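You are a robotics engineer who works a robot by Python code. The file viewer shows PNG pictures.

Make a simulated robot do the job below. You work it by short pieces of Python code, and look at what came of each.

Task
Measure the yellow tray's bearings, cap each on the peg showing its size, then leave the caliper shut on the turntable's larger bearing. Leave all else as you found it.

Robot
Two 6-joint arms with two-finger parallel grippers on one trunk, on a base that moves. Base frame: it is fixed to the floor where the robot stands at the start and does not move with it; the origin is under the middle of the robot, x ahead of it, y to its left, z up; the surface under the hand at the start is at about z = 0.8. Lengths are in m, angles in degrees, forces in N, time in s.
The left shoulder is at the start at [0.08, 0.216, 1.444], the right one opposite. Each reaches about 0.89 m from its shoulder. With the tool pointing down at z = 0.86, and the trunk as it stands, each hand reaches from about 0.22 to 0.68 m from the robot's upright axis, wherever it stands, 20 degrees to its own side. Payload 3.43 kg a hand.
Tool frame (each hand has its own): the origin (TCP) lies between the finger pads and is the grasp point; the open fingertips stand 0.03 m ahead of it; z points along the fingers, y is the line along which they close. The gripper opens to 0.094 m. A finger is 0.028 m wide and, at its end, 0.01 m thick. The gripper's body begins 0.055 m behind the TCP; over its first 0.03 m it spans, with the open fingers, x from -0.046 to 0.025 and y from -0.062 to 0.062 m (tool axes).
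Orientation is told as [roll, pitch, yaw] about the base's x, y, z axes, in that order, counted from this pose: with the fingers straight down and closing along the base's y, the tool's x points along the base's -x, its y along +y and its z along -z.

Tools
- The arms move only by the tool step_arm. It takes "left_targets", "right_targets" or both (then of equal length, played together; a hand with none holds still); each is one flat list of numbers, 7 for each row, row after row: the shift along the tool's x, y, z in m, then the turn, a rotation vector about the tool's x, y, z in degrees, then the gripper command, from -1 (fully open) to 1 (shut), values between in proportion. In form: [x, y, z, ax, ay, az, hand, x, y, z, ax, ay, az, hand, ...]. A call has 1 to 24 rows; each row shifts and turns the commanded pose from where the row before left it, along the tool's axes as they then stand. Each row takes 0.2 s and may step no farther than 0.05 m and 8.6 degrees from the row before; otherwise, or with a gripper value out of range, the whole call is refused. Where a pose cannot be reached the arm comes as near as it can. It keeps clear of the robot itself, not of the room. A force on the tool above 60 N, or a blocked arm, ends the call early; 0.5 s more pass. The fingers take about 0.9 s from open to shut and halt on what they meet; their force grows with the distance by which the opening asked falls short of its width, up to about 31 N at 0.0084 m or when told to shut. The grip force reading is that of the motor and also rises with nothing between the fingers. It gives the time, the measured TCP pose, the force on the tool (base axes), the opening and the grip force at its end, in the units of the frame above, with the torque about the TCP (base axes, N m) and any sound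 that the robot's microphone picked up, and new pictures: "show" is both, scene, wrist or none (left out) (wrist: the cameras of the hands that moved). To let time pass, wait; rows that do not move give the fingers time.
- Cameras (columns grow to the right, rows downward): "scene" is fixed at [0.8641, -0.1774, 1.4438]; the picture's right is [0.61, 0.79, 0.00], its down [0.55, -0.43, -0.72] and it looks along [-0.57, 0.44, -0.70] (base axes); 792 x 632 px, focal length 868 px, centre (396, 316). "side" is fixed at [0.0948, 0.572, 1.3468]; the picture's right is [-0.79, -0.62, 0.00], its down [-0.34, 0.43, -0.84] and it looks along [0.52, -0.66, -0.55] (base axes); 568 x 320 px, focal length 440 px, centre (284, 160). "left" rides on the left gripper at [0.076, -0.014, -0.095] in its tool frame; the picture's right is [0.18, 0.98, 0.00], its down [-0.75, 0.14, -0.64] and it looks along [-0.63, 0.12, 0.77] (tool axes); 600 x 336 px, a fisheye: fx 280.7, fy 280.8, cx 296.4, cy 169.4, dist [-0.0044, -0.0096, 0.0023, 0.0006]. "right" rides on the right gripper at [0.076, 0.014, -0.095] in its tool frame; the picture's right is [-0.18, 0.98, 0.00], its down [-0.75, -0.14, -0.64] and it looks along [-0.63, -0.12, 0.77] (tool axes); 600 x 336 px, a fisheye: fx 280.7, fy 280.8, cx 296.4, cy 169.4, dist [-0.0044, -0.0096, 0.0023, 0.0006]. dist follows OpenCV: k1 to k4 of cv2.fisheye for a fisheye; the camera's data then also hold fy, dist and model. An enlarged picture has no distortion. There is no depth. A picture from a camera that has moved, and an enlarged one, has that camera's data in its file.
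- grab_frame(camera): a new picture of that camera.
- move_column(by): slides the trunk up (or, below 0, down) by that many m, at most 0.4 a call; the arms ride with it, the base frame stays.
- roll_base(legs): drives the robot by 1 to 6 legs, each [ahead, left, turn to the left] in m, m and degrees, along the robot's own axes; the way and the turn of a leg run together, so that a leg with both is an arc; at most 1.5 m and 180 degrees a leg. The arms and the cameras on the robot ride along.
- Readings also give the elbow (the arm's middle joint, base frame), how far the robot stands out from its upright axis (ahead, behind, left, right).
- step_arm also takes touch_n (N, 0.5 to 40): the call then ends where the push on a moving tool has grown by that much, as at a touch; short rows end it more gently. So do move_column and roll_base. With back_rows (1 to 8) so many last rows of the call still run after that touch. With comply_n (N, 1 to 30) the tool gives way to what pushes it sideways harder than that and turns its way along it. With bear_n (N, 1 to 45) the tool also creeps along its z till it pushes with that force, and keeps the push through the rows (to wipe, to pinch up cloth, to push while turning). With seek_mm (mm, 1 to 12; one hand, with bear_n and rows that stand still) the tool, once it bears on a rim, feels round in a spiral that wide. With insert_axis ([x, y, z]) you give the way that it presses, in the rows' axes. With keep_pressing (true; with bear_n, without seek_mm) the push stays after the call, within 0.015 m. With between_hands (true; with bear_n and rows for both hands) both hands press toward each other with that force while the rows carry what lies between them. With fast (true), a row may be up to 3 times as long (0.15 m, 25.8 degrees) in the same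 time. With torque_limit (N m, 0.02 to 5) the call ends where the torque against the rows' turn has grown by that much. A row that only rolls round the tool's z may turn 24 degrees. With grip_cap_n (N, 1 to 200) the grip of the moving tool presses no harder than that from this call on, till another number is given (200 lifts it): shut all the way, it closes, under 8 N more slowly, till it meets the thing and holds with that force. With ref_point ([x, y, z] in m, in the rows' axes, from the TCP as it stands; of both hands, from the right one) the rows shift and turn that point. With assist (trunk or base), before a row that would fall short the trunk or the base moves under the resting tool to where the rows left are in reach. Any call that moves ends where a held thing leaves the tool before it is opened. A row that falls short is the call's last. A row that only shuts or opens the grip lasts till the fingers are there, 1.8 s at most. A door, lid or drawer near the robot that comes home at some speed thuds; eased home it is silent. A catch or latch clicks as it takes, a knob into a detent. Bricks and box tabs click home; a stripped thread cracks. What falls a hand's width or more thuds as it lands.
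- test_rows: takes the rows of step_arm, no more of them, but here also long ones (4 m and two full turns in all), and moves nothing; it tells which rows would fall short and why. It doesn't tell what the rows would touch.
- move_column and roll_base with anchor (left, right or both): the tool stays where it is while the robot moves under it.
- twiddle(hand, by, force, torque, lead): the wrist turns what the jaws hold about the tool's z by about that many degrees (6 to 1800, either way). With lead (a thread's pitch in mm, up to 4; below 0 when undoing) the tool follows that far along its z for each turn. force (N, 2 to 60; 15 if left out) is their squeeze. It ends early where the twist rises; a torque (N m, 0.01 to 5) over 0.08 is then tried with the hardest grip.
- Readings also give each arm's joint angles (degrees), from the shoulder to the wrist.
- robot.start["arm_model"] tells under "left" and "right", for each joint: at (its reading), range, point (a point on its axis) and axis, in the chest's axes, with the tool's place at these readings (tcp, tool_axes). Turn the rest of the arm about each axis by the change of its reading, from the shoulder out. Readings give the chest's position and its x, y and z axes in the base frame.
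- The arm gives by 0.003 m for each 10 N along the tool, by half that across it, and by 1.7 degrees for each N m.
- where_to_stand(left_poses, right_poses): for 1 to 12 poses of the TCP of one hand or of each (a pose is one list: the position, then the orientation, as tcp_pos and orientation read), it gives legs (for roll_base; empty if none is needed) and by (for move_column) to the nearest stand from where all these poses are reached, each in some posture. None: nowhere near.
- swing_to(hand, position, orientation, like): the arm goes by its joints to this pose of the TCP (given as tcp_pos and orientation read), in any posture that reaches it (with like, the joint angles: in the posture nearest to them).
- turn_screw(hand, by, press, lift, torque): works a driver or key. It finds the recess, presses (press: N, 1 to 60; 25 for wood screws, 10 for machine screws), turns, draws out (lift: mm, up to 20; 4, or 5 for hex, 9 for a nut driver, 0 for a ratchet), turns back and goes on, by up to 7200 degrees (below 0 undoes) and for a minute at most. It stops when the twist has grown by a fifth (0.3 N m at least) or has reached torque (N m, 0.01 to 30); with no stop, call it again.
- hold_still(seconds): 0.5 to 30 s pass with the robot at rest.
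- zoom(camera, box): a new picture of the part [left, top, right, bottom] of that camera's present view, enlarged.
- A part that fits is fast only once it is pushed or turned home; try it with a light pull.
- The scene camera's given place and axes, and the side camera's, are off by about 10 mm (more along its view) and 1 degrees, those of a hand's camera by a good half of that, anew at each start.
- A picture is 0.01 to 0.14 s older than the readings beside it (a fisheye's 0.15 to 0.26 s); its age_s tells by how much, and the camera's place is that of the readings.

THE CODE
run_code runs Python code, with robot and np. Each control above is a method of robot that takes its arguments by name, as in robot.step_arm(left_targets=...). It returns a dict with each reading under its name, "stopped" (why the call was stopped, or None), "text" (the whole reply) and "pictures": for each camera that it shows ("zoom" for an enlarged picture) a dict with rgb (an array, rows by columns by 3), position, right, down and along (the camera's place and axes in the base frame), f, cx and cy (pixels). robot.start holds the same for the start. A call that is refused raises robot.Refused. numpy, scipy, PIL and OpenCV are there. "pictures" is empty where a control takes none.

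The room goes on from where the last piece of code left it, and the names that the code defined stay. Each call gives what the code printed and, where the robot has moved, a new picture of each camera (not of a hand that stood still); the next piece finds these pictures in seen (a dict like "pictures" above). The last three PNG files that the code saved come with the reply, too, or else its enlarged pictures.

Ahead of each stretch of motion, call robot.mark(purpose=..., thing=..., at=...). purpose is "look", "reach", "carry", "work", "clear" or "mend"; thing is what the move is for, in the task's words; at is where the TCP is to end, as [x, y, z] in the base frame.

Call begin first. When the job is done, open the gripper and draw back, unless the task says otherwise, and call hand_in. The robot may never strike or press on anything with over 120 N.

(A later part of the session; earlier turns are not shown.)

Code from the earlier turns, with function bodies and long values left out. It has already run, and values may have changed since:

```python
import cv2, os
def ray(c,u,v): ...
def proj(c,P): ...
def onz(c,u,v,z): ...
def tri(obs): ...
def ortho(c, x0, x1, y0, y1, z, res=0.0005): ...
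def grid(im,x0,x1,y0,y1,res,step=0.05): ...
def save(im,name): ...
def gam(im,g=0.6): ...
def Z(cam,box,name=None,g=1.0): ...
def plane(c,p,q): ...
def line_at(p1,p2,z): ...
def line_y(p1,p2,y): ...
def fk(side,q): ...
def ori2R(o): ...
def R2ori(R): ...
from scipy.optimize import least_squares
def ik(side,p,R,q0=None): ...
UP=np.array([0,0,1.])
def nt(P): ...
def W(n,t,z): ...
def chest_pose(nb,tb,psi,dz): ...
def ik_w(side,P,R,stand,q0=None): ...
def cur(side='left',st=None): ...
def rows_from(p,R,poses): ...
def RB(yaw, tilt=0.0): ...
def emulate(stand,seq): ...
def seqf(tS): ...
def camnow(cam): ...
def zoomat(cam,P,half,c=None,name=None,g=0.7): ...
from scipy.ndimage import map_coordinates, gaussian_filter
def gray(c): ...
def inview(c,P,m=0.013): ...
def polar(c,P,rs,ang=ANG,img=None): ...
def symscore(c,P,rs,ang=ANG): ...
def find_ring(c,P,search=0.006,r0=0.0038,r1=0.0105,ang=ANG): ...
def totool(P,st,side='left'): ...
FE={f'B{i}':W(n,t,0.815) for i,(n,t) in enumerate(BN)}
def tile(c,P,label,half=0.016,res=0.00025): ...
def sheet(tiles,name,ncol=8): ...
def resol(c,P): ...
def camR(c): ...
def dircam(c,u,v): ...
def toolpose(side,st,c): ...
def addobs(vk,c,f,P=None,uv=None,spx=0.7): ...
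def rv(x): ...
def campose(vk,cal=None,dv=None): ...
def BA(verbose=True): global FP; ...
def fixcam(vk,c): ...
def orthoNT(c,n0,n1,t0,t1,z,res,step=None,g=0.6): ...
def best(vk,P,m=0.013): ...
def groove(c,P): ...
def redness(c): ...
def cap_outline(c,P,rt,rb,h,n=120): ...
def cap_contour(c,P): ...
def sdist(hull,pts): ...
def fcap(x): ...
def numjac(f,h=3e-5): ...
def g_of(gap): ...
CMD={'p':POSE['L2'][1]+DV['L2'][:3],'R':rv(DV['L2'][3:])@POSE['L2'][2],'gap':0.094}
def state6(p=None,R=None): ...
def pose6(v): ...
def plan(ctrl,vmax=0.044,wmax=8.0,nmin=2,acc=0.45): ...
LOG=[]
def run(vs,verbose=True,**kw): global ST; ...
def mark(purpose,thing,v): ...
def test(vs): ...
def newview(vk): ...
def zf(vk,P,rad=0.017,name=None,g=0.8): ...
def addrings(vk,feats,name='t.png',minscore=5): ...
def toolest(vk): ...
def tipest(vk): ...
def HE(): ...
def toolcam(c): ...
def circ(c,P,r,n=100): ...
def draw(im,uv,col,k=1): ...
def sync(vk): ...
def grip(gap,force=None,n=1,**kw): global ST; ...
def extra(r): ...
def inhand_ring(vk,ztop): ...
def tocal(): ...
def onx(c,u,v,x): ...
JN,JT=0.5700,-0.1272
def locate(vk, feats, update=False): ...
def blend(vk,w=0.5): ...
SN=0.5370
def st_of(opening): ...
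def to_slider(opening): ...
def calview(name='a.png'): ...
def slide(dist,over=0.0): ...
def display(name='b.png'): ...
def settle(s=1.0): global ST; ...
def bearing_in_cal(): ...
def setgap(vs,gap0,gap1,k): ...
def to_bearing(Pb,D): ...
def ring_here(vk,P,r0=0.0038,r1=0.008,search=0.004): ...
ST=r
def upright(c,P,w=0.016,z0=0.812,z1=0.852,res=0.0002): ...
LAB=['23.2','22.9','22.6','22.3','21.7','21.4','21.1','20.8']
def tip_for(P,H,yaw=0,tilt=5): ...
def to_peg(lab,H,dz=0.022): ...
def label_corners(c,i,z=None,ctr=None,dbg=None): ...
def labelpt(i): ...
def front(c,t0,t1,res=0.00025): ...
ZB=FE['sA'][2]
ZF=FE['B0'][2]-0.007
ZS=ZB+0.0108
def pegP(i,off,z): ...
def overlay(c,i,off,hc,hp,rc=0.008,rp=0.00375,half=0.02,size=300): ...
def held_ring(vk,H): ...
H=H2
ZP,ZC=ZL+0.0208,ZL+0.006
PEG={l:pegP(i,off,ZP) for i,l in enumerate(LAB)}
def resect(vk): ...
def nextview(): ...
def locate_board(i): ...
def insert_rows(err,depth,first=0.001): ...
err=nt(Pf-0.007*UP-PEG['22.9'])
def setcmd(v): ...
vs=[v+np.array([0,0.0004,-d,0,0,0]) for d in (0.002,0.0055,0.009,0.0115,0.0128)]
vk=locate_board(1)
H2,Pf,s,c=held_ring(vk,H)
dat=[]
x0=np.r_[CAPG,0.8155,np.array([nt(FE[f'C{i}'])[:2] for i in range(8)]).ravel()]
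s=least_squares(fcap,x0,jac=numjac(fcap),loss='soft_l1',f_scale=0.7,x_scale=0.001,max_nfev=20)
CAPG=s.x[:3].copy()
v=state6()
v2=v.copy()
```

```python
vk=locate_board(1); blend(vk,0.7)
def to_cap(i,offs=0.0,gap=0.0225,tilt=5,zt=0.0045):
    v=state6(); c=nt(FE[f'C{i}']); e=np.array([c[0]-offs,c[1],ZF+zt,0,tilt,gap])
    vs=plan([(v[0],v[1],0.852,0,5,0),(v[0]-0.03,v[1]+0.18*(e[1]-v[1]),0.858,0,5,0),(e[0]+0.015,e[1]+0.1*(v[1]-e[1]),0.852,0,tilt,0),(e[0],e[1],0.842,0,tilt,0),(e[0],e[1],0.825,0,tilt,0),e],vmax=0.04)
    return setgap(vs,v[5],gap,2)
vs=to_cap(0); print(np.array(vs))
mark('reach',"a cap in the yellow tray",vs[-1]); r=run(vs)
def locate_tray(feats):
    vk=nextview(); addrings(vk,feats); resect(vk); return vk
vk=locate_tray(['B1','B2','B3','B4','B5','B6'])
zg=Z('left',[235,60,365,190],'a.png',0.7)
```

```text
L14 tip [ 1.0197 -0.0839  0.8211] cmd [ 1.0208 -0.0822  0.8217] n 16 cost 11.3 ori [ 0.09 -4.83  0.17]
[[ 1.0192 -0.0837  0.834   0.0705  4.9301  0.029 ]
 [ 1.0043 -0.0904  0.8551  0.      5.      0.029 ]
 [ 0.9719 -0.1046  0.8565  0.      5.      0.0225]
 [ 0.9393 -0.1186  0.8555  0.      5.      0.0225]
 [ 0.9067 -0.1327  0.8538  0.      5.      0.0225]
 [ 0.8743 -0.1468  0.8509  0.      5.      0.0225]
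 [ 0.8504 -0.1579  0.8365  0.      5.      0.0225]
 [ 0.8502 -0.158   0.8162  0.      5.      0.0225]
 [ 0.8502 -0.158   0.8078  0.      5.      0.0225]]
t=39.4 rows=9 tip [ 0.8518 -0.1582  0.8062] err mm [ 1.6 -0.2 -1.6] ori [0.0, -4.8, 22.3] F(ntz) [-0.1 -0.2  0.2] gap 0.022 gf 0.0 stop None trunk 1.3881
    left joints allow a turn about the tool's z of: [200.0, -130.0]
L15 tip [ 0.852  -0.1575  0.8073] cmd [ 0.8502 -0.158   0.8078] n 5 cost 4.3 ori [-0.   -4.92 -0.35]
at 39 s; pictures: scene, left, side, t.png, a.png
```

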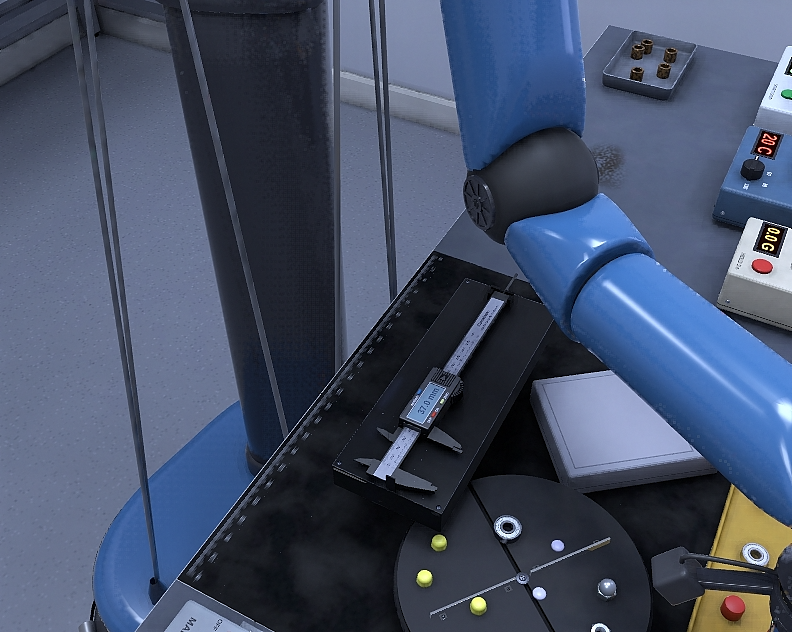

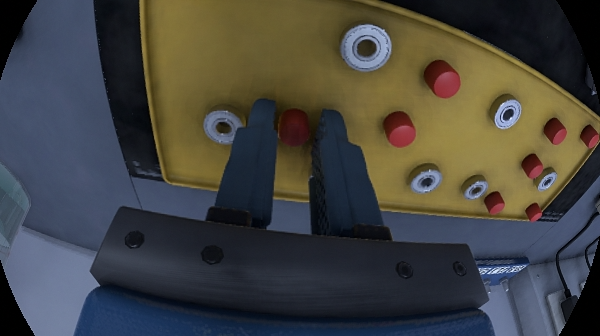

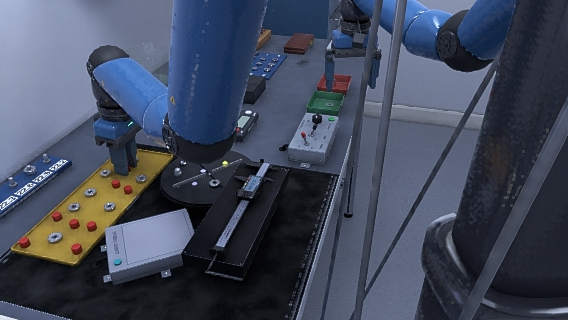

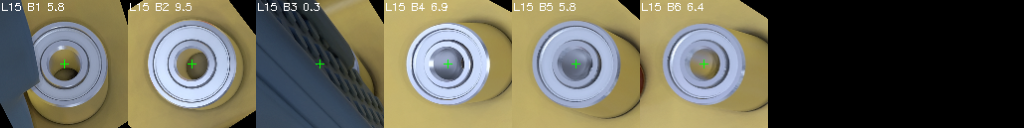

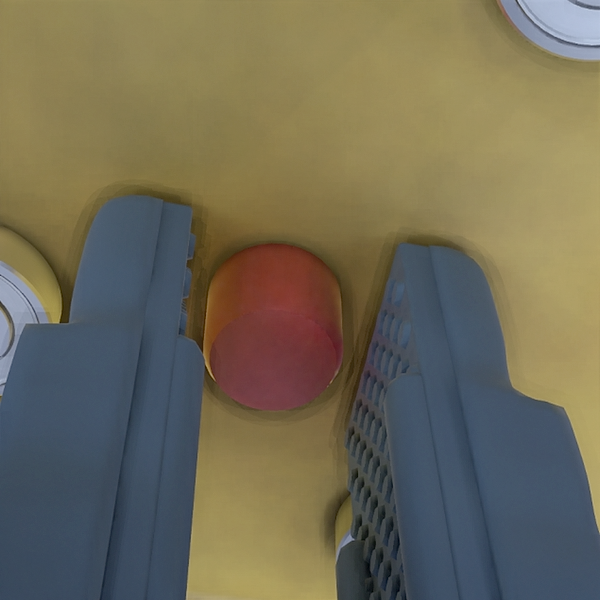

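```python
r=grip(0.0)
def fit_cap(c,P,fix_z=True,rt=None,rb=None,h=None,name=None):
    rt=rt or CAPG[0]; rb=rb or CAPG[1]; h=h or CAPG[2]
    R_=redness(c); ctr=proj(c,P-0.5*h*UP); hull=cap_outline(c,P,rt,rb,h,90); pts=[]
    sc_=c['f']/((P-c['position'])@c['along'])
    from scipy.ndimage import gaussian_filter1d
    for k in range(len(hull)):
        q=hull[k]; tn=hull[(k+1)%len(hull)]-hull[k-1]; nrm=np.array([tn[1],-tn[0]]); nrm/=np.linalg.norm(nrm)
        if nrm@(q-ctr)<0: nrm=-nrm
        s=np.arange(-0.0022,0.0022,0.00003)*sc_; uv=q+np.outer(s,nrm)
        pr=gaussian_filter1d(map_coordinates(R_,[uv[:,1],uv[:,0]],order=1,mode='nearest'),2); d=-np.gradient(pr); j=np.argmax(d)
        if pr[max(0,j-12)]-pr[min(len(s)-1,j+12)]>0.07 and abs(nrm[1])>0.45: pts.append(uv[j])
    pts=np.array(pts)
    def f(x): return sdist(cap_outline(c,P+[x[0],x[1],0],rt+x[2],rb+x[2],h),pts)
    s=least_squares(f,np.zeros(3),jac=numjac(f,2e-5),loss='cauchy',f_scale=0.0001*sc_,x_scale=0.001)
    Pf=P+[s.x[0],s.x[1],0]
    if name:
        im=gam(c['rgb'],0.7).copy(); draw(im,circ(c,Pf,rt+s.x[2]),(0,255,0)); draw(im,circ(c,Pf-h*UP,rb+s.x[2]),(0,255,255))
        for q in pts: cv2.circle(im,tuple(np.round(q).astype(int)),1,(255,255,255),-1)
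        save(im,name)
    return Pf,s.x[2],np.median(np.abs(s.fun))/sc_,len(pts)
vk=locate_tray(['B1','B2','B4','B5','B6'])
p,R=toolest(vk); P=FE['C0'].copy(); P+=R[:,1]*((p-P)@R[:,1])
c=zf(vk,P-0.005*UP,0.016); Pf,dr,res,n_=fit_cap(c,P,name='a.png'); HC=R.T@(Pf-p); print(nt(Pf),dr,res,n_,HC)
```

```text
t=40.1 grip tip [ 0.8518 -0.1581  0.8057] F [ 0.2  0.5 -0.1] gap 0.015 gf 31.1 stop None 
L16 tip [ 0.8515 -0.1577  0.8065] cmd [ 0.8502 -0.158   0.8078] n 5 cost 1.5 ori [-0.01 -4.95 -0.35]
[ 0.8502 -0.1578  0.8152] 6.35424250004287e-05 3.0209963534127402e-05 62 [ 0.0006 -0.0001  0.0212]
at 40 s; pictures: scene, left, side, t.png, a.png
```

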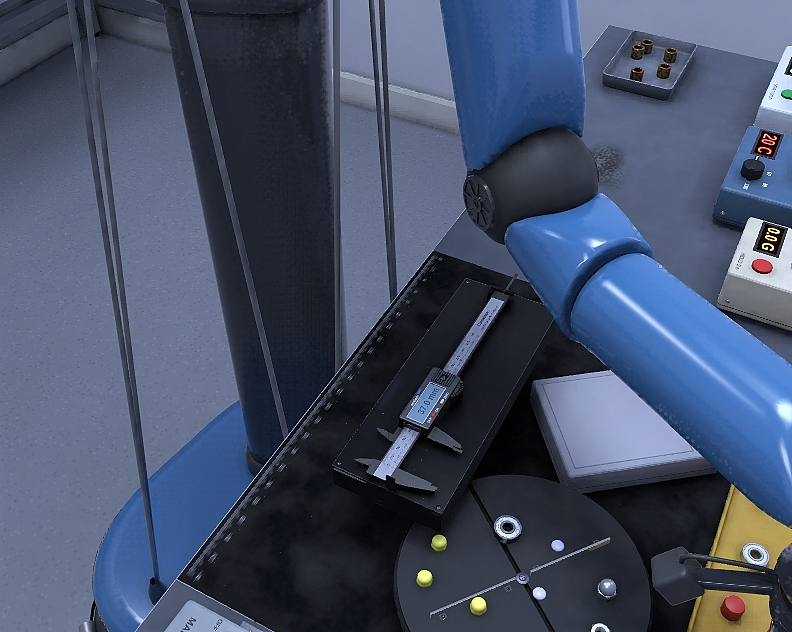

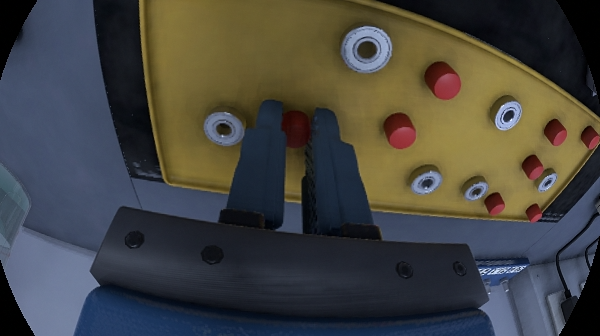

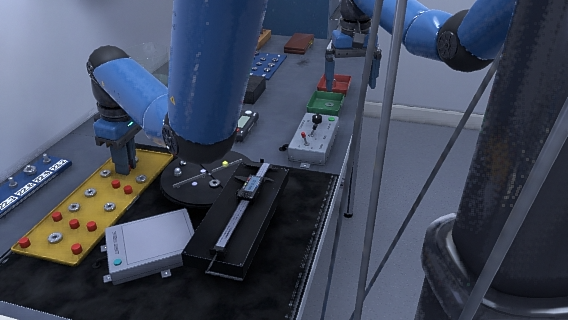

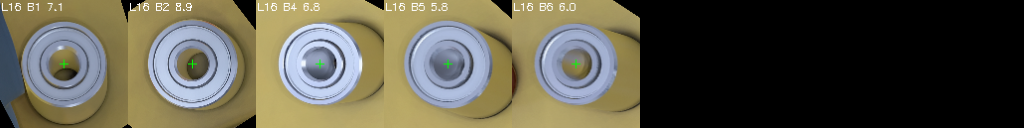

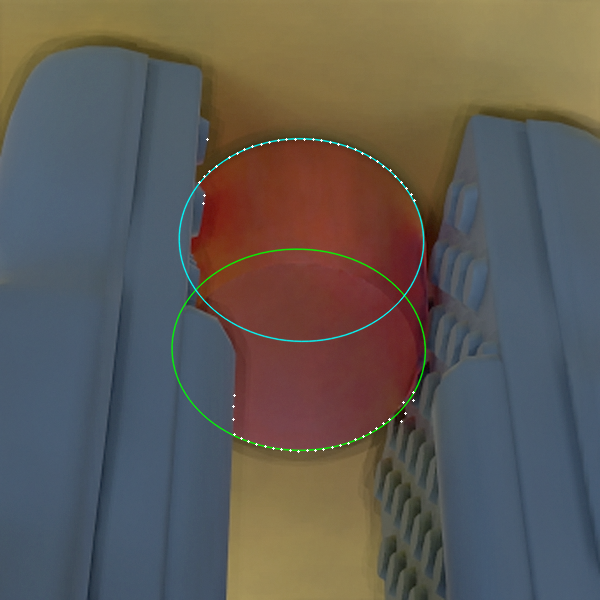

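```python
HCAP=0.0119
def cap_to_peg(lab,HC,dz=0.003,tilt=5):
    v=state6(); e=tip_for(PEG[lab]+(dz+HCAP)*UP,HC,0,tilt)
    return plan([(v[0],v[1],0.845,0,tilt,0),(v[0]+0.03,v[1]+0.18*(e[1]-v[1]),0.858,0,tilt,0),(e[0]-0.02,e[1]+0.1*(v[1]-e[1]),0.862,0,tilt,0),(e[0],e[1],0.856,0,tilt,0),(e[0],e[1],e[2]+0.004,0,tilt,0),e],vmax=0.04)
blend(vk,0.5)
vs=cap_to_peg('22.9',HC); print(np.array(vs)[:,:3])
mark('carry',"the cap, to the 22.9 peg",vs[-1]); r=run(vs)
def cap_err(i,HC,name='a.png'):
    vk=locate_board(i); p,R=toolest(vk); P=p+R@HC
    c=zf(vk,P-0.005*UP,0.017); Pf,dr,res,n_=fit_cap(c,P,name=name)
    err=nt(P-HCAP*UP-PEG[LAB[i]]); print('cap bottom - pin top mm',np.round(err*1e3,2),'slip seen mm',np.round(nt(Pf-P)*1e3,2),round(dr*1e3,2),n_)
    return vk,err
vk,err=cap_err(1,HC)
```

```text
[[ 0.8513 -0.1577  0.8196]
 [ 0.8591 -0.1542  0.8461]
 [ 0.8888 -0.1412  0.8564]
 [ 0.9207 -0.1275  0.859 ]
 [ 0.9527 -0.114   0.8603]
 [ 0.9847 -0.1004  0.8608]
 [ 1.014  -0.0883  0.8597]
 [ 1.0274 -0.0833  0.8488]
 [ 1.0274 -0.0833  0.8406]]
t=42.4 rows=9 tip [ 1.0278 -0.0825  0.8415] err mm [0.5 0.8 0.9] ori [0.1, -5.1, 22.8] F(ntz) [-0.2  1.1  0. ] gap 0.015 gf 30.8 stop None trunk 1.3881
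    left joints allow a turn about the tool's z of: [190.0, -150.0]
L17 tip [ 1.0269 -0.0838  0.8407] cmd [ 1.0274 -0.0833  0.8406] n 16 cost 6.4 ori [ 0.06 -5.16  0.16]
cap bottom - pin top mm [-0.53 -0.55  3.1 ] slip seen mm [ 0.07 -0.01  0.  ] 0.01 61
at 42 s; pictures: scene, left, side, a.png
```

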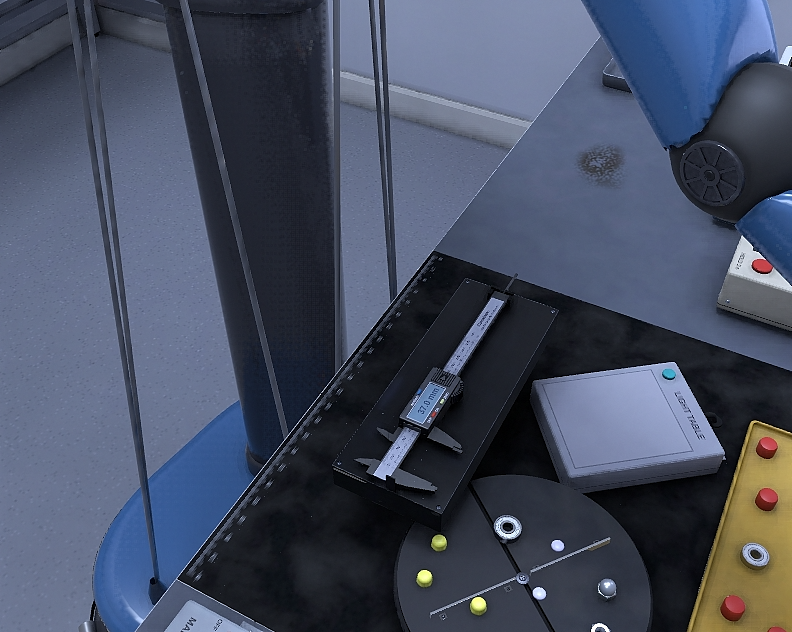

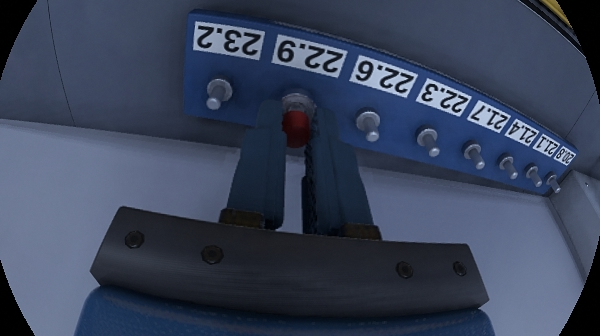

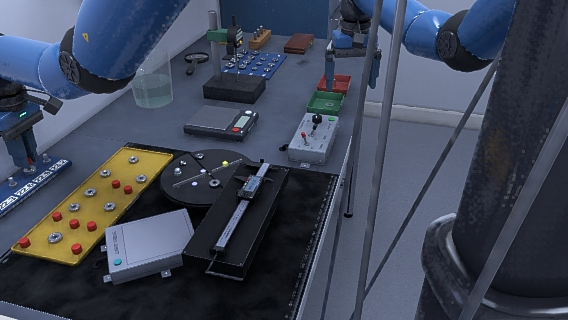

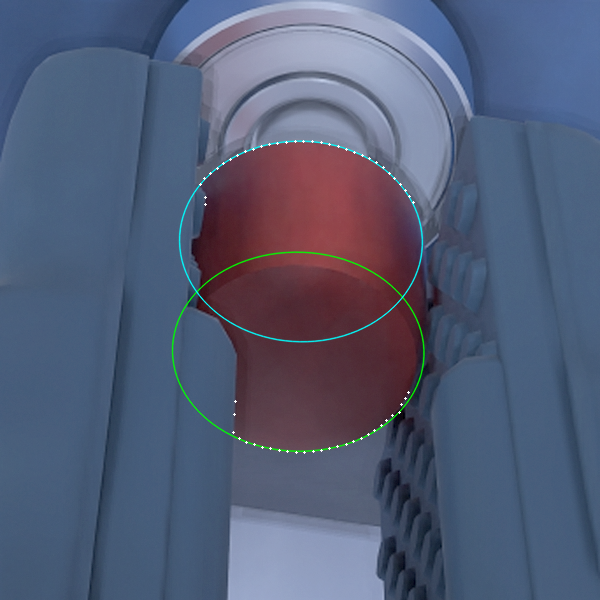

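```python
def run(vs,verbose=True,**kw):
    global ST
    poses=[pose6(v) for v in vs]; p0=CMD['p'].copy()
    rows=rows_from(CMD['p'],CMD['R'],poses)
    r=robot.step_arm(left_targets=rows,**kw); ST=r
    p,R=cur('left',r); CMD['gap']=float(vs[-1][5])
    if r['stopped'] is None:
        CMD['p'],CMD['R']=poses[-1][0],poses[-1][1]
    else:
        pts=[p0]+[q[0] for q in poses]; bst=None
        for k in range(len(poses)):
            d=pts[k+1]-pts[k]; u=np.clip((p-pts[k])@d/max(d@d,1e-12),0,1); q=pts[k]+u*d
            if bst is None or np.linalg.norm(q-p)<bst[0]: bst=(np.linalg.norm(q-p),q,k)
        CMD['p'],CMD['R']=bst[1],poses[bst[2]][1]; CMD['gap']=float(vs[bst[2]][5])
    tip=nt(p+0.03*R[:,2]); LOG.append((np.array(vs[-1]),tip,r['stopped']))
    if verbose:
        print(f"t={r['time_s']} rows={len(vs)} tip",tip,'err mm',np.round((tip-np.array(vs[-1][:3]))*1e3,1),'ori',r['left_orientation'],'F(ntz)',np.round(nt(r['left_wrist_force']),1),'gap',r['left_finger_gap'],'gf',r['left_gripper_force'],'trunk',r['chest position'][2],extra(r))
    return r
v=state6(); v[:2]-=err[:2]; dep=err[2]+(ZP-ZC-0.007)
vs=[v-np.array([0,0,d,0,0,0]) for d in (0.0012,0.003,0.005,0.007,0.009,dep-0.0005,dep+0.001)]
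mark('work',"the cap, onto the 22.9 peg",vs[-1]); r=run(vs,touch_n=12)
vk,err=cap_err(1,HC)
```

```text
t=44.2 rows=7 tip [ 1.0278 -0.082   0.8313] err mm [-0.   0.8  2.6] ori [0.0, -5.1, 22.9] F(ntz) [ 0.7 -0.9  1.5] gap 0.015 gf 31.6 trunk 1.3881 
L18 tip [ 1.0272 -0.0827  0.8309] cmd [ 1.0279 -0.0827  0.8287] n 16 cost 3.0 ori [-0.   -5.08  0.17]
cap bottom - pin top mm [-0.14  0.57 -6.7 ] slip seen mm [ 0.06 -0.04  0.  ] 0.01 60
at 44 s; pictures: scene, left, side, a.png
```

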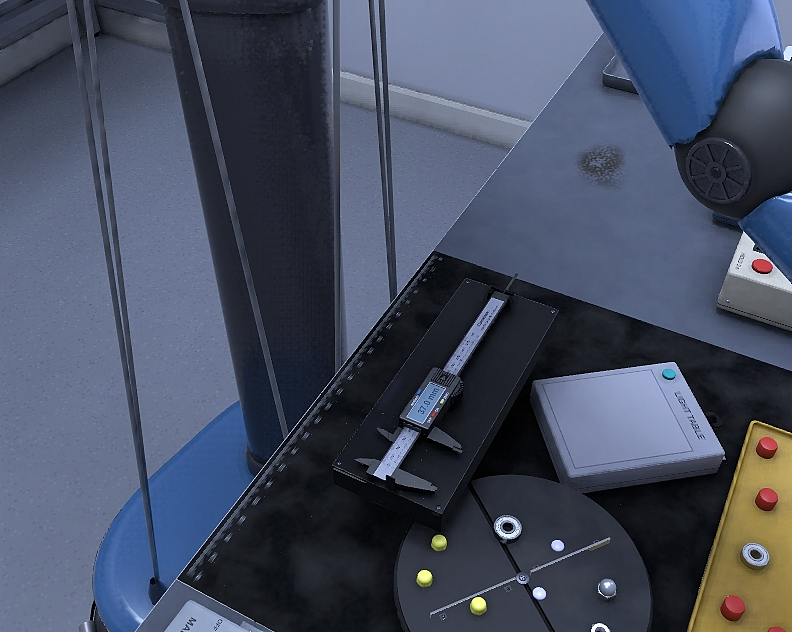

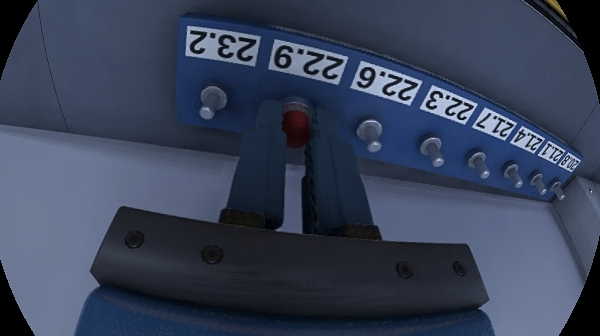

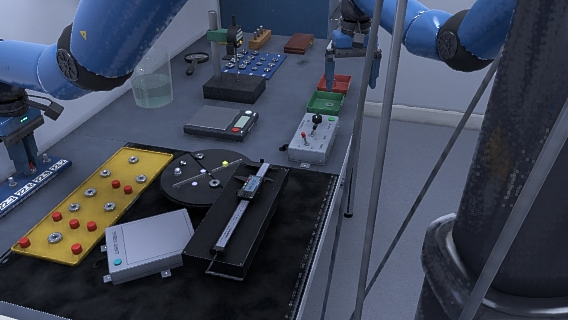

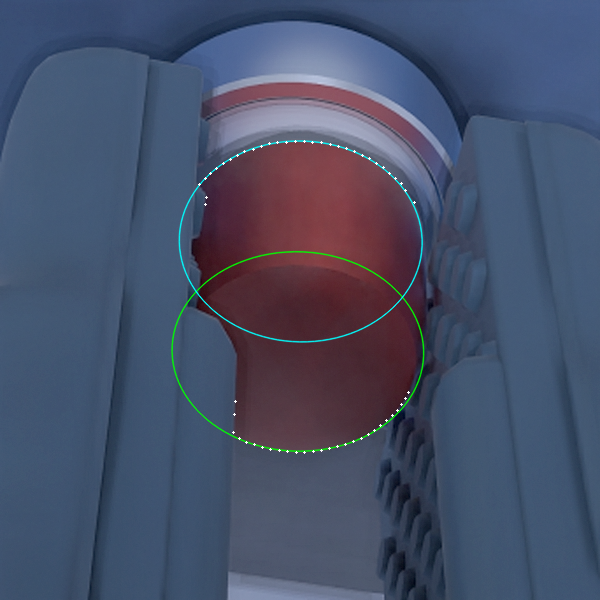

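```python
v=state6(); v[1]-=0.0004
vs=[v-np.array([0,0,d,0,0,0]) for d in np.arange(1,7)*0.0012]
r=run(vs,touch_n=20); print(r['text'][-400:])
vk,err=cap_err(1,HC)
```

```text
t=45.7 rows=6 tip [ 1.0283 -0.082   0.8304] err mm [0.4 1.1 9. ] ori [-0.2, -5.2, 22.8] F(ntz) [-2.  -0.  14.3] gap 0.015 gf 31.3 trunk 1.3889 heard: snap
 66.7, 0.0, -101.3, 18.4]
right_elbow: [0.2997, -0.1451, 1.1125]
left joints allow a turn about the tool's z of: [190.0, -150.0]
trunk travel left (down, up): [-0.72, 0.12]
robot x, y, heading: [0.1819, 0.1656, -44.5]
stands out: [0.654, 0.4, 0.709, 0.355]
chest position: [0.1795, 0.1667, 1.3889]
chest axes: [[0.7143, -0.6999, 0.0009], [0.6999, 0.7143, 0.0017], [-0.0018, -0.0005, 1.0]]
heard: snap
L19 tip [ 1.0275 -0.0832  0.8296] cmd [ 1.0279 -0.0831  0.8215] n 16 cost 5.9 ori [-0.14 -5.28  0.15]
cap bottom - pin top mm [ 0.14  0.13 -7.98] slip seen mm [ 0.03 -0.06  0.  ] 0.02 59
at 46 s; pictures: scene, side, a.png
```

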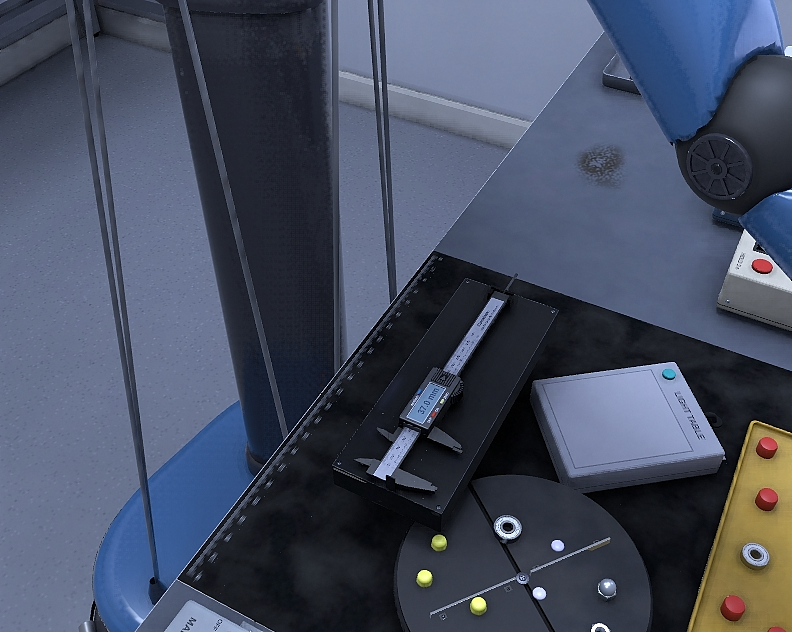

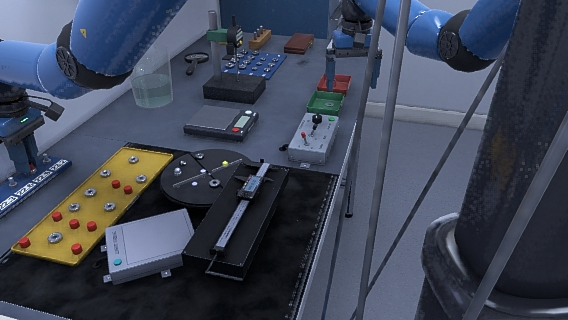

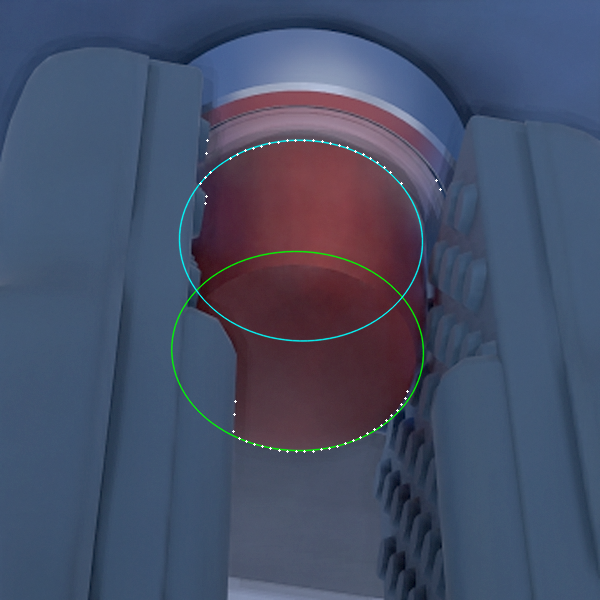

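```python
zt=tipest(vk)[2]; v=state6()
vs=[np.r_[v[:2],z,v[3:]] for z in (zt-0.003,zt+0.001,zt+0.0022,zt+0.0022,zt+0.0022)]
mark('work',"the cap on the 22.9 peg, light pull",vs[-1]); r=run(vs)
vk,err=cap_err(1,HC)
```

```text
t=46.8 rows=5 tip [ 1.0292 -0.0828  0.829 ] err mm [ 1.3  0.3 -2.8] ori [-0.2, -4.9, 22.8] F(ntz) [ 0.3 -0.5 -5.4] gap 0.015 gf 30.9 trunk 1.3878 
L20 tip [ 1.0276 -0.0831  0.8296] cmd [ 1.0279 -0.0831  0.8318] n 16 cost 7.3 ori [-0.01 -4.94  0.09]
cap bottom - pin top mm [ 0.24  0.16 -7.93] slip seen mm [-0.07 -0.06  0.  ] 0.01 56
at 47 s; pictures: scene, side, a.png
```

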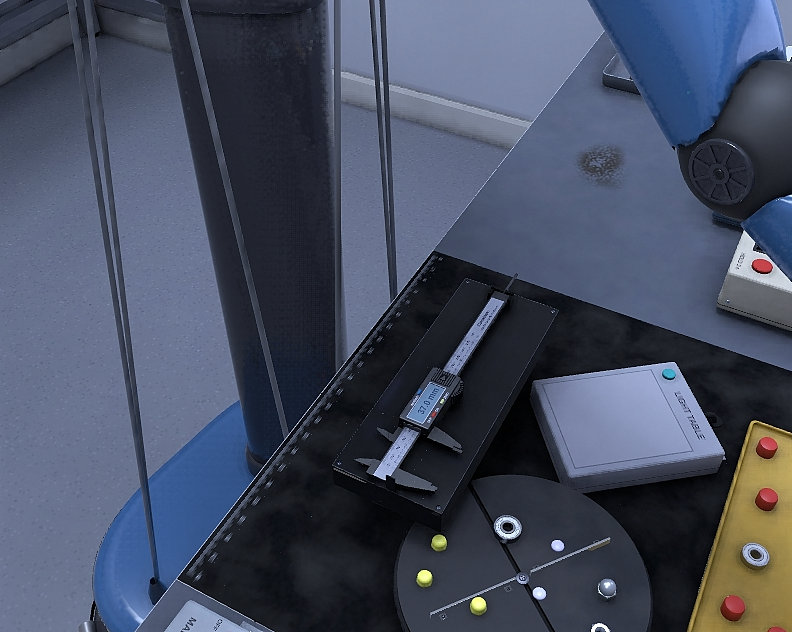

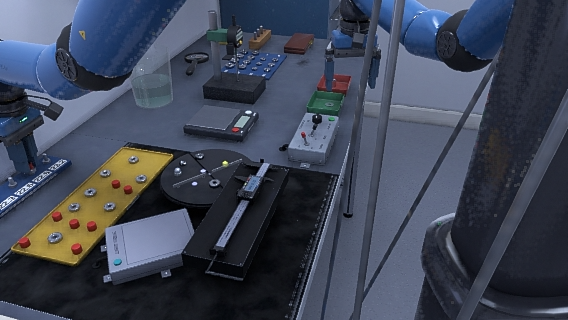

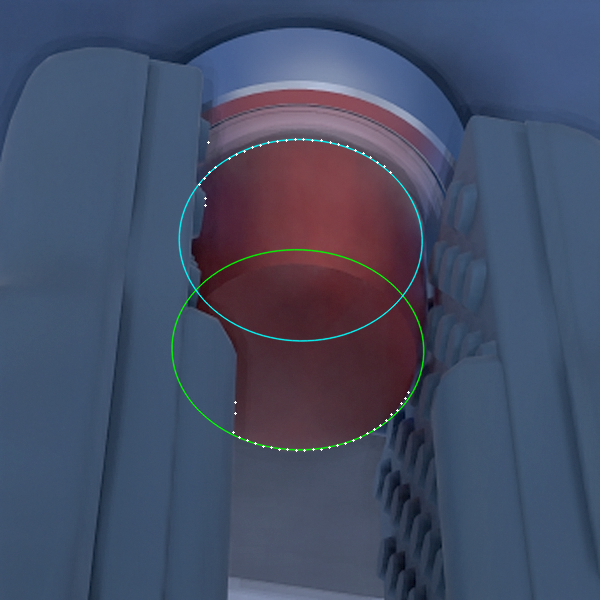

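```python
def release_at_peg(gap=0.029):
    v=state6(); v[5]=gap; mark('clear',"the capped peg",v); return grip(gap)
def to_tray_bearing(f,gap=0.029,zt=0.0028):
    v=state6(); c=nt(FE[f]); e=np.array([c[0],c[1],ZF+zt,0,5,gap])
    vs=plan([(v[0],v[1],0.856,0,5,0),(v[0]-0.03,v[1]+0.18*(e[1]-v[1]),0.862,0,5,0),(e[0]+0.015,e[1]+0.1*(v[1]-e[1]),0.852,0,5,0),(e[0],e[1],0.840,0,5,0),(e[0],e[1],0.822,0,5,0),e],vmax=0.04,acc=0.4)
    return setgap(vs,v[5],gap,2)
r=release_at_peg()
vs=to_tray_bearing('B1'); print(np.array(vs)[:,:3])
mark('reach',"a bearing of the yellow tray",vs[-1]); r=run(vs)
LEFT=['B1','B2','B3','B4','B5','B6','B7']
vk=locate_tray(LEFT)
zg=Z('left',[235,60,365,190],'a.png',0.7)
```

```text
t=48.9 grip tip [ 1.0277 -0.0825  0.8304] F [-0.3  0.1  1.1] gap 0.0291 gf 0.0 stop None 
[[ 1.0266 -0.084   0.8442]
 [ 1.0089 -0.0957  0.8596]
 [ 0.9759 -0.1168  0.8597]
 [ 0.9428 -0.1377  0.8576]
 [ 0.9097 -0.1586  0.8548]
 [ 0.8769 -0.1796  0.8503]
 [ 0.8564 -0.1938  0.8343]
 [ 0.8562 -0.194   0.8143]
 [ 0.8562 -0.194   0.8061]]
t=51.1 rows=9 tip [ 0.8554 -0.1954  0.8067] err mm [-0.8 -1.5  0.6] ori [-0.2, -5.0, 22.8] F(ntz) [-0.4  1.  -1. ] gap 0.0291 gf 0.0 trunk 1.389 
L21 tip [ 0.8549 -0.1955  0.8077] cmd [ 0.8562 -0.194   0.8061] n 5 cost 6.9 ori [-0.08 -5.02  0.18]
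at 51 s; pictures: scene, left, side, t.png, a.png
```

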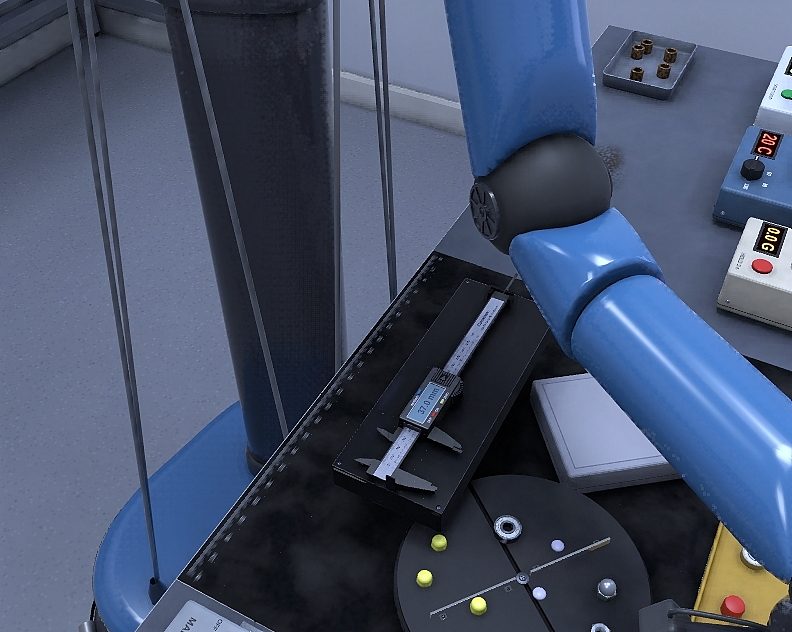

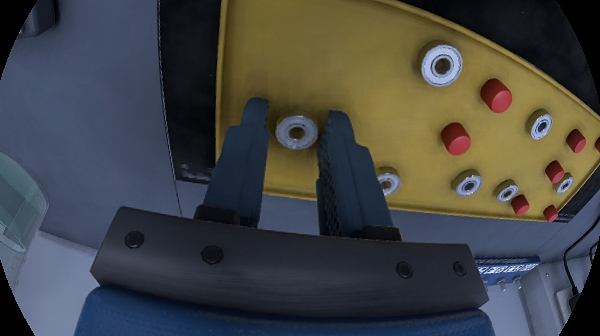

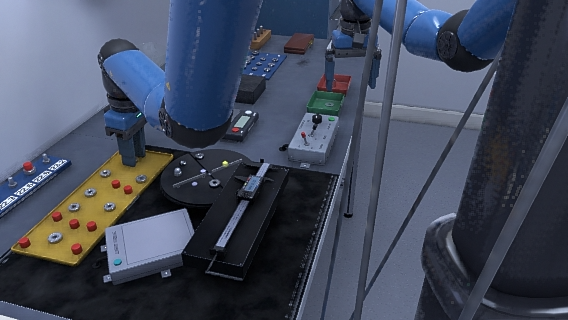

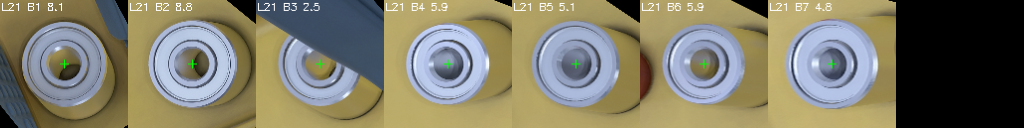

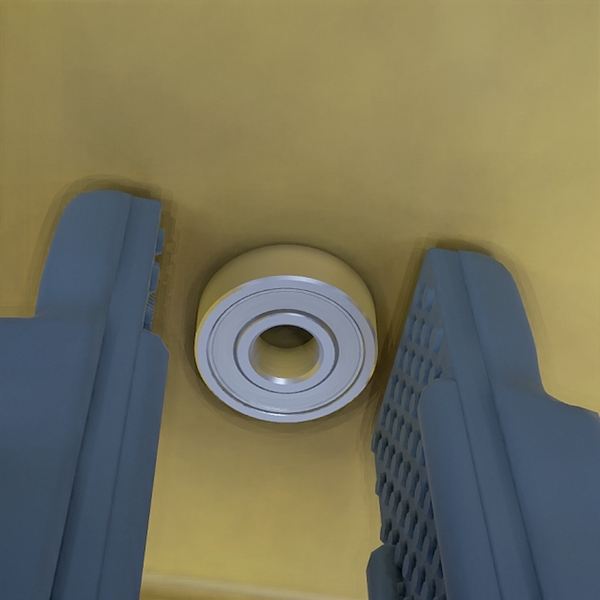

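```python
def grip_bearing(vk,f,force=18,ztop=None,tol=0.0008):
    global H
    ztop=FE[f][2] if ztop is None else ztop
    sync(vk); v=state6(); c=nt(FE[f]); e=v.copy(); e[2]=ztop-0.007+0.0021
    if abs(v[2]-e[2])>tol or abs(v[1]-c[1])>0.0015:
        if abs(v[3])<1: e[1]=c[1]
        e2=e.copy(); e2[5]=0; r=run([e,e2],grip_cap_n=force)
    else: r=grip(0.0,force)
    LEFT.remove(f) if f in LEFT else None
    vk=locate_tray(LEFT+['T608','T626'] if len(LEFT)<3 else LEFT)
    H,Pf,s,c=inhand_ring(vk,ztop); print('in hand',H,nt(Pf),round(s,1))
    blend(vk,0.6); return vk
def tocal():
    v=state6()
    return plan([(v[0],v[1],0.86,v[3],5,0),((v[0]+0.62)/2,(v[1]+JT)/2,0.905,(v[3]-90)/2,6,0),(0.60,JT,0.905,-90,5,0),(JN,JT,0.90,-90,5,0),(JN,JT,ZB+0.0155,-90,5,0)])
CALF=['sB','T608','T626']
def locate_cal():
    vk=nextview(); addrings(vk,['sA']+CALF+[f for f in LEFT if f in('B2','B4')][:1]); resect(vk); return vk
JN,JT=0.5703,-0.1268
vk=grip_bearing(vk,'B1')
if 0.018<ST['left_finger_gap']<0.024:
    vs=tocal(); mark('carry',"the bearing, to the caliper",vs[-1]); r=run(vs)
    vk=locate_cal(); H2,Pf,s,c=held_ring(vk,H); print(H2,nt(Pf))
    cq=calview()
```

```text
t=52.3 rows=2 tip [ 0.856  -0.193   0.8045] err mm [ 1.2  0.9 -0.8] ori [-0.1, -5.0, 22.7] F(ntz) [0.4 0.9 2.3] gap 0.021 gf 18.4 trunk 1.389 
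L22 tip [ 0.8548 -0.1924  0.8054] cmd [ 0.8549 -0.194   0.8054] n 4 cost 3.4 ori [-0.05 -5.02  0.16]
in hand [-0.0017 -0.0002  0.0253] [ 0.856  -0.1926  0.8103] 4.1
t=55.7 rows=15 tip [ 0.5713 -0.124   0.8848] err mm [ 1.   2.8 -2.2] ori [-0.1, -5.3, -67.5] F(ntz) [ 0.1 -0.4  0.7] gap 0.0209 gf 18.1 trunk 1.389 
L23 tip [ 0.5707 -0.1235  0.887 ] cmd [ 0.5703 -0.1268  0.887 ] n 5 cost 7.6 ori [ -0.01  -5.31 -90.22]
[-0.0018 -0.0001  0.0253] [ 0.5706 -0.1249  0.8919]
at 56 s; pictures: scene, left, side, t.png, a.png
```

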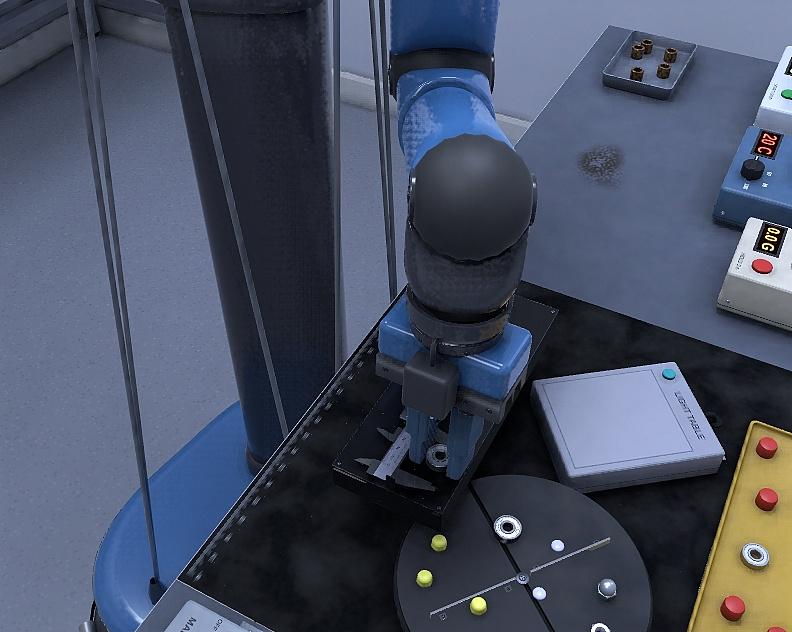

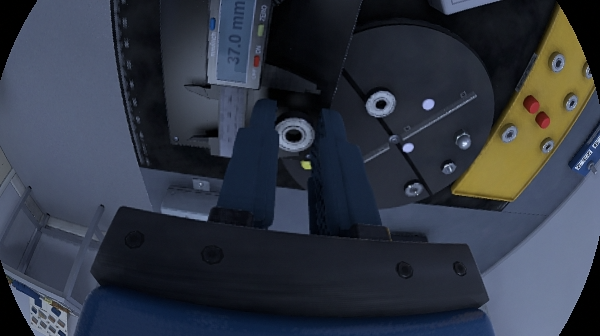

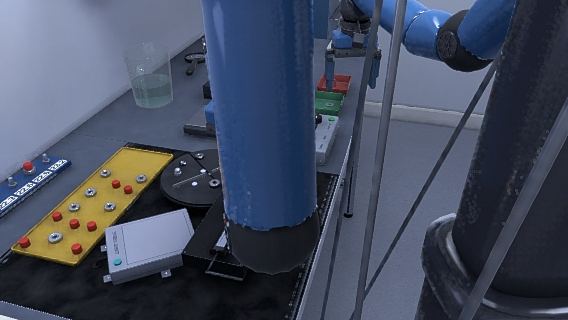

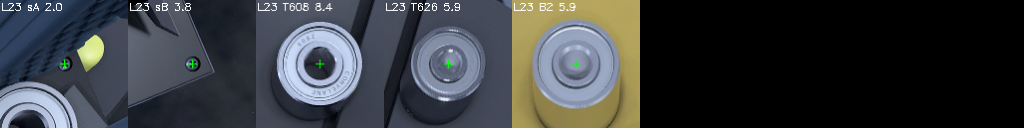

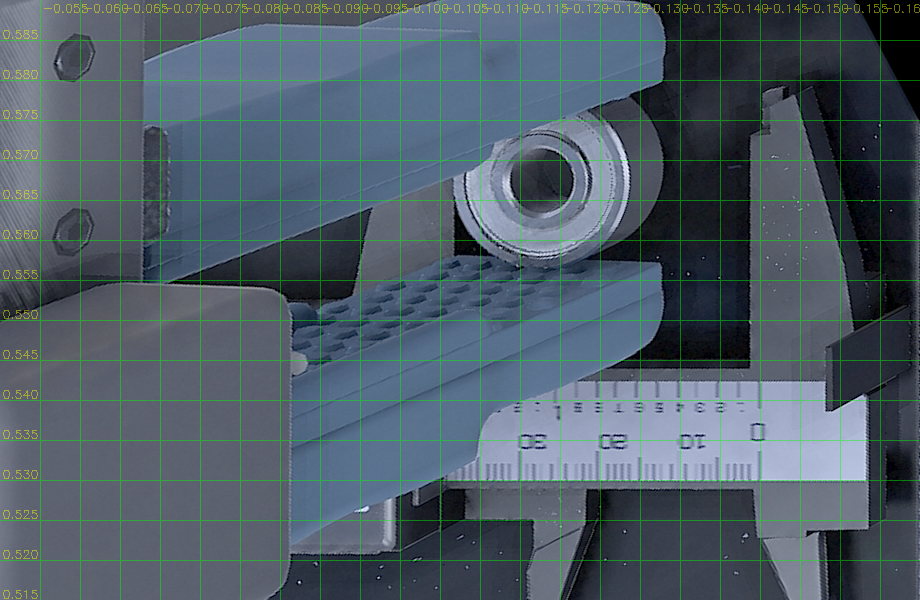

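```python
def place_in_cal(vk,H,k=0.75):
    p,R=toolest(vk); a=tipest(vk); drop=(p+R@H)[2]-0.007-ZB
    v=state6(); d=np.array([JN-a[0],-0.1265-a[1]])*k
    vs=[v+np.array([d[0],d[1],-x,0,0,0]) for x in (0.003,0.0075,drop-0.0025,drop-0.0006,drop+0.0003)]
    mark('carry',"the bearing, between the caliper's jaws",vs[-1]); r=run(vs,touch_n=5)
    vk=locate_cal(); p,R=toolest(vk); print('bearing bottom over block mm',round(((p+R@H)[2]-0.007-ZB)*1e3,1),'centre',nt(p+R@H))
    return vk
vk=place_in_cal(vk,H)
a=tipest(vk)
if abs(a[0]-JN)<0.0013 and a[2]<ZB+0.0035:
    blend(vk,0.6)
    mark('clear',"the bearing in the caliper",state6()); r=grip(ST['left_finger_gap']+0.0048)
    cq=calview()
```

```text
t=57.2 rows=5 tip [ 0.571  -0.1265  0.8727] err mm [ 1.   2.5 -0.6] ori [0.0, -5.3, -67.5] F(ntz) [0.7 0.6 1.2] gap 0.0209 gf 18.2 trunk 1.3891 
L24 tip [ 0.5716 -0.1266  0.8737] cmd [ 0.57   -0.129   0.8734] n 5 cost 1.2 ori [ -0.04  -5.35 -90.14]
bearing bottom over block mm -0.0 centre [ 0.5714 -0.1278  0.8785]
at 57 s; pictures: scene, left, side, t.png
```

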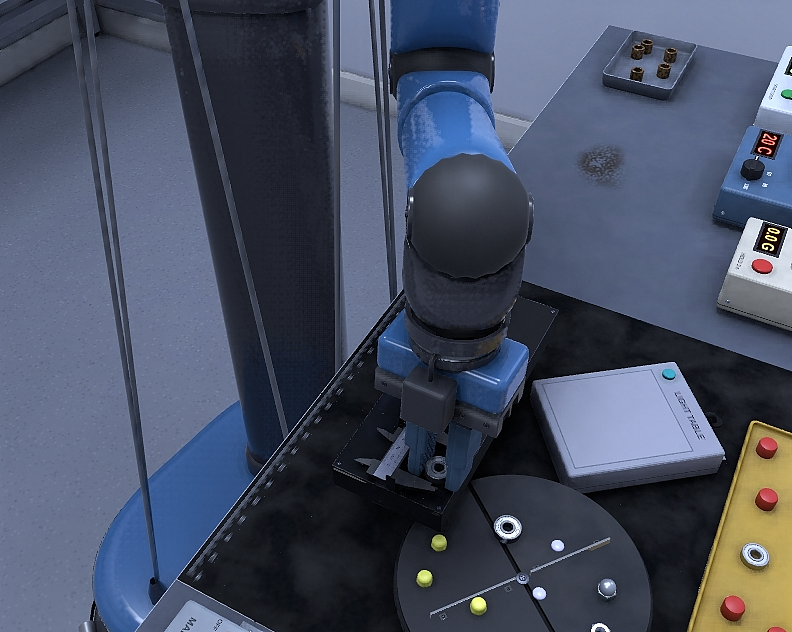

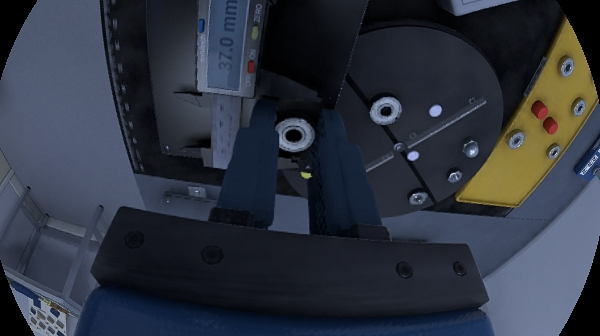

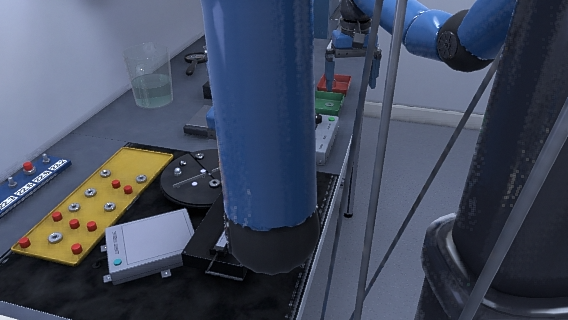

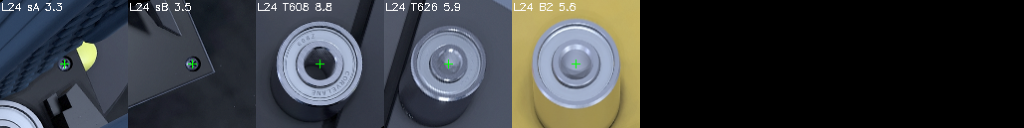

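```python
blend(vk,0.8)
v=state6(); v[0]-=0.0012; v2=v.copy(); v2[5]=ST['left_finger_gap']+0.0048
mark('clear',"the bearing in the caliper",v); r=run([v,v2],grip_cap_n=200)
Pb=bearing_in_cal()
def to_slider(opening):
    v=state6(); tS=st_of(opening)
    vs=plan([(v[0],v[1],0.900,-90,5,0),((v[0]+SN)/2,(v[1]+tS)/2,0.902,-90,5,0),(SN,tS,0.901,-90,5,0),(SN,tS,ZS,-90,5,0)],vmax=0.018)
    return setgap(vs,v[5],0.034,2)
SN=0.5376; ZS=ZB+0.0108; OPENING=0.037
vs=to_slider(OPENING); print(np.array(vs))
if ST['left_finger_gap']>0.024:
    mark('reach',"the caliper's slider",vs[-1]); r=run(vs)
    def locate_sl():
        vk=nextview(); addrings(vk,['T608','T626']+[f for f in LEFT if f in('B2','B4')][:1]); resect(vk); return vk
    vk=locate_sl(); cq=calview()
```

```text
t=58.1 rows=2 tip [ 0.5698 -0.1266  0.8737] err mm [-0.3  0.5  0.1] ori [0.0, -5.2, -67.6] F(ntz) [1.4 1.3 3.9] gap 0.0256 gf 0.0 trunk 1.3891 
bearing [ 0.5694 -0.1281  0.8785] 6.7
[[  0.5699  -0.1269   0.88   -90.0831   5.2138   0.0257]
 [  0.568   -0.1243   0.8939 -90.0262   5.0675   0.0257]
 [  0.5589  -0.1124   0.9013 -90.       5.       0.034 ]
 [  0.5482  -0.0982   0.9016 -90.       5.       0.034 ]
 [  0.5395  -0.0867   0.8962 -90.       5.       0.034 ]
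 [  0.5377  -0.0844   0.8865 -90.       5.       0.034 ]
 [  0.5376  -0.0842   0.8823 -90.       5.       0.034 ]]
t=60.0 rows=7 tip [ 0.536  -0.0837  0.8808] err mm [-1.6  0.5 -1.5] ori [-0.3, -4.7, -67.5] F(ntz) [ 0.   0.6 -0.4] gap 0.0336 gf 0.0 trunk 1.389 
L25 tip [ 0.5372 -0.0835  0.8823] cmd [ 0.5376 -0.0842  0.8823] n 3 cost 2.2 ori [ -0.2   -4.79 -90.18]
at 60 s; pictures: scene, left, side, t.png, a.png
```

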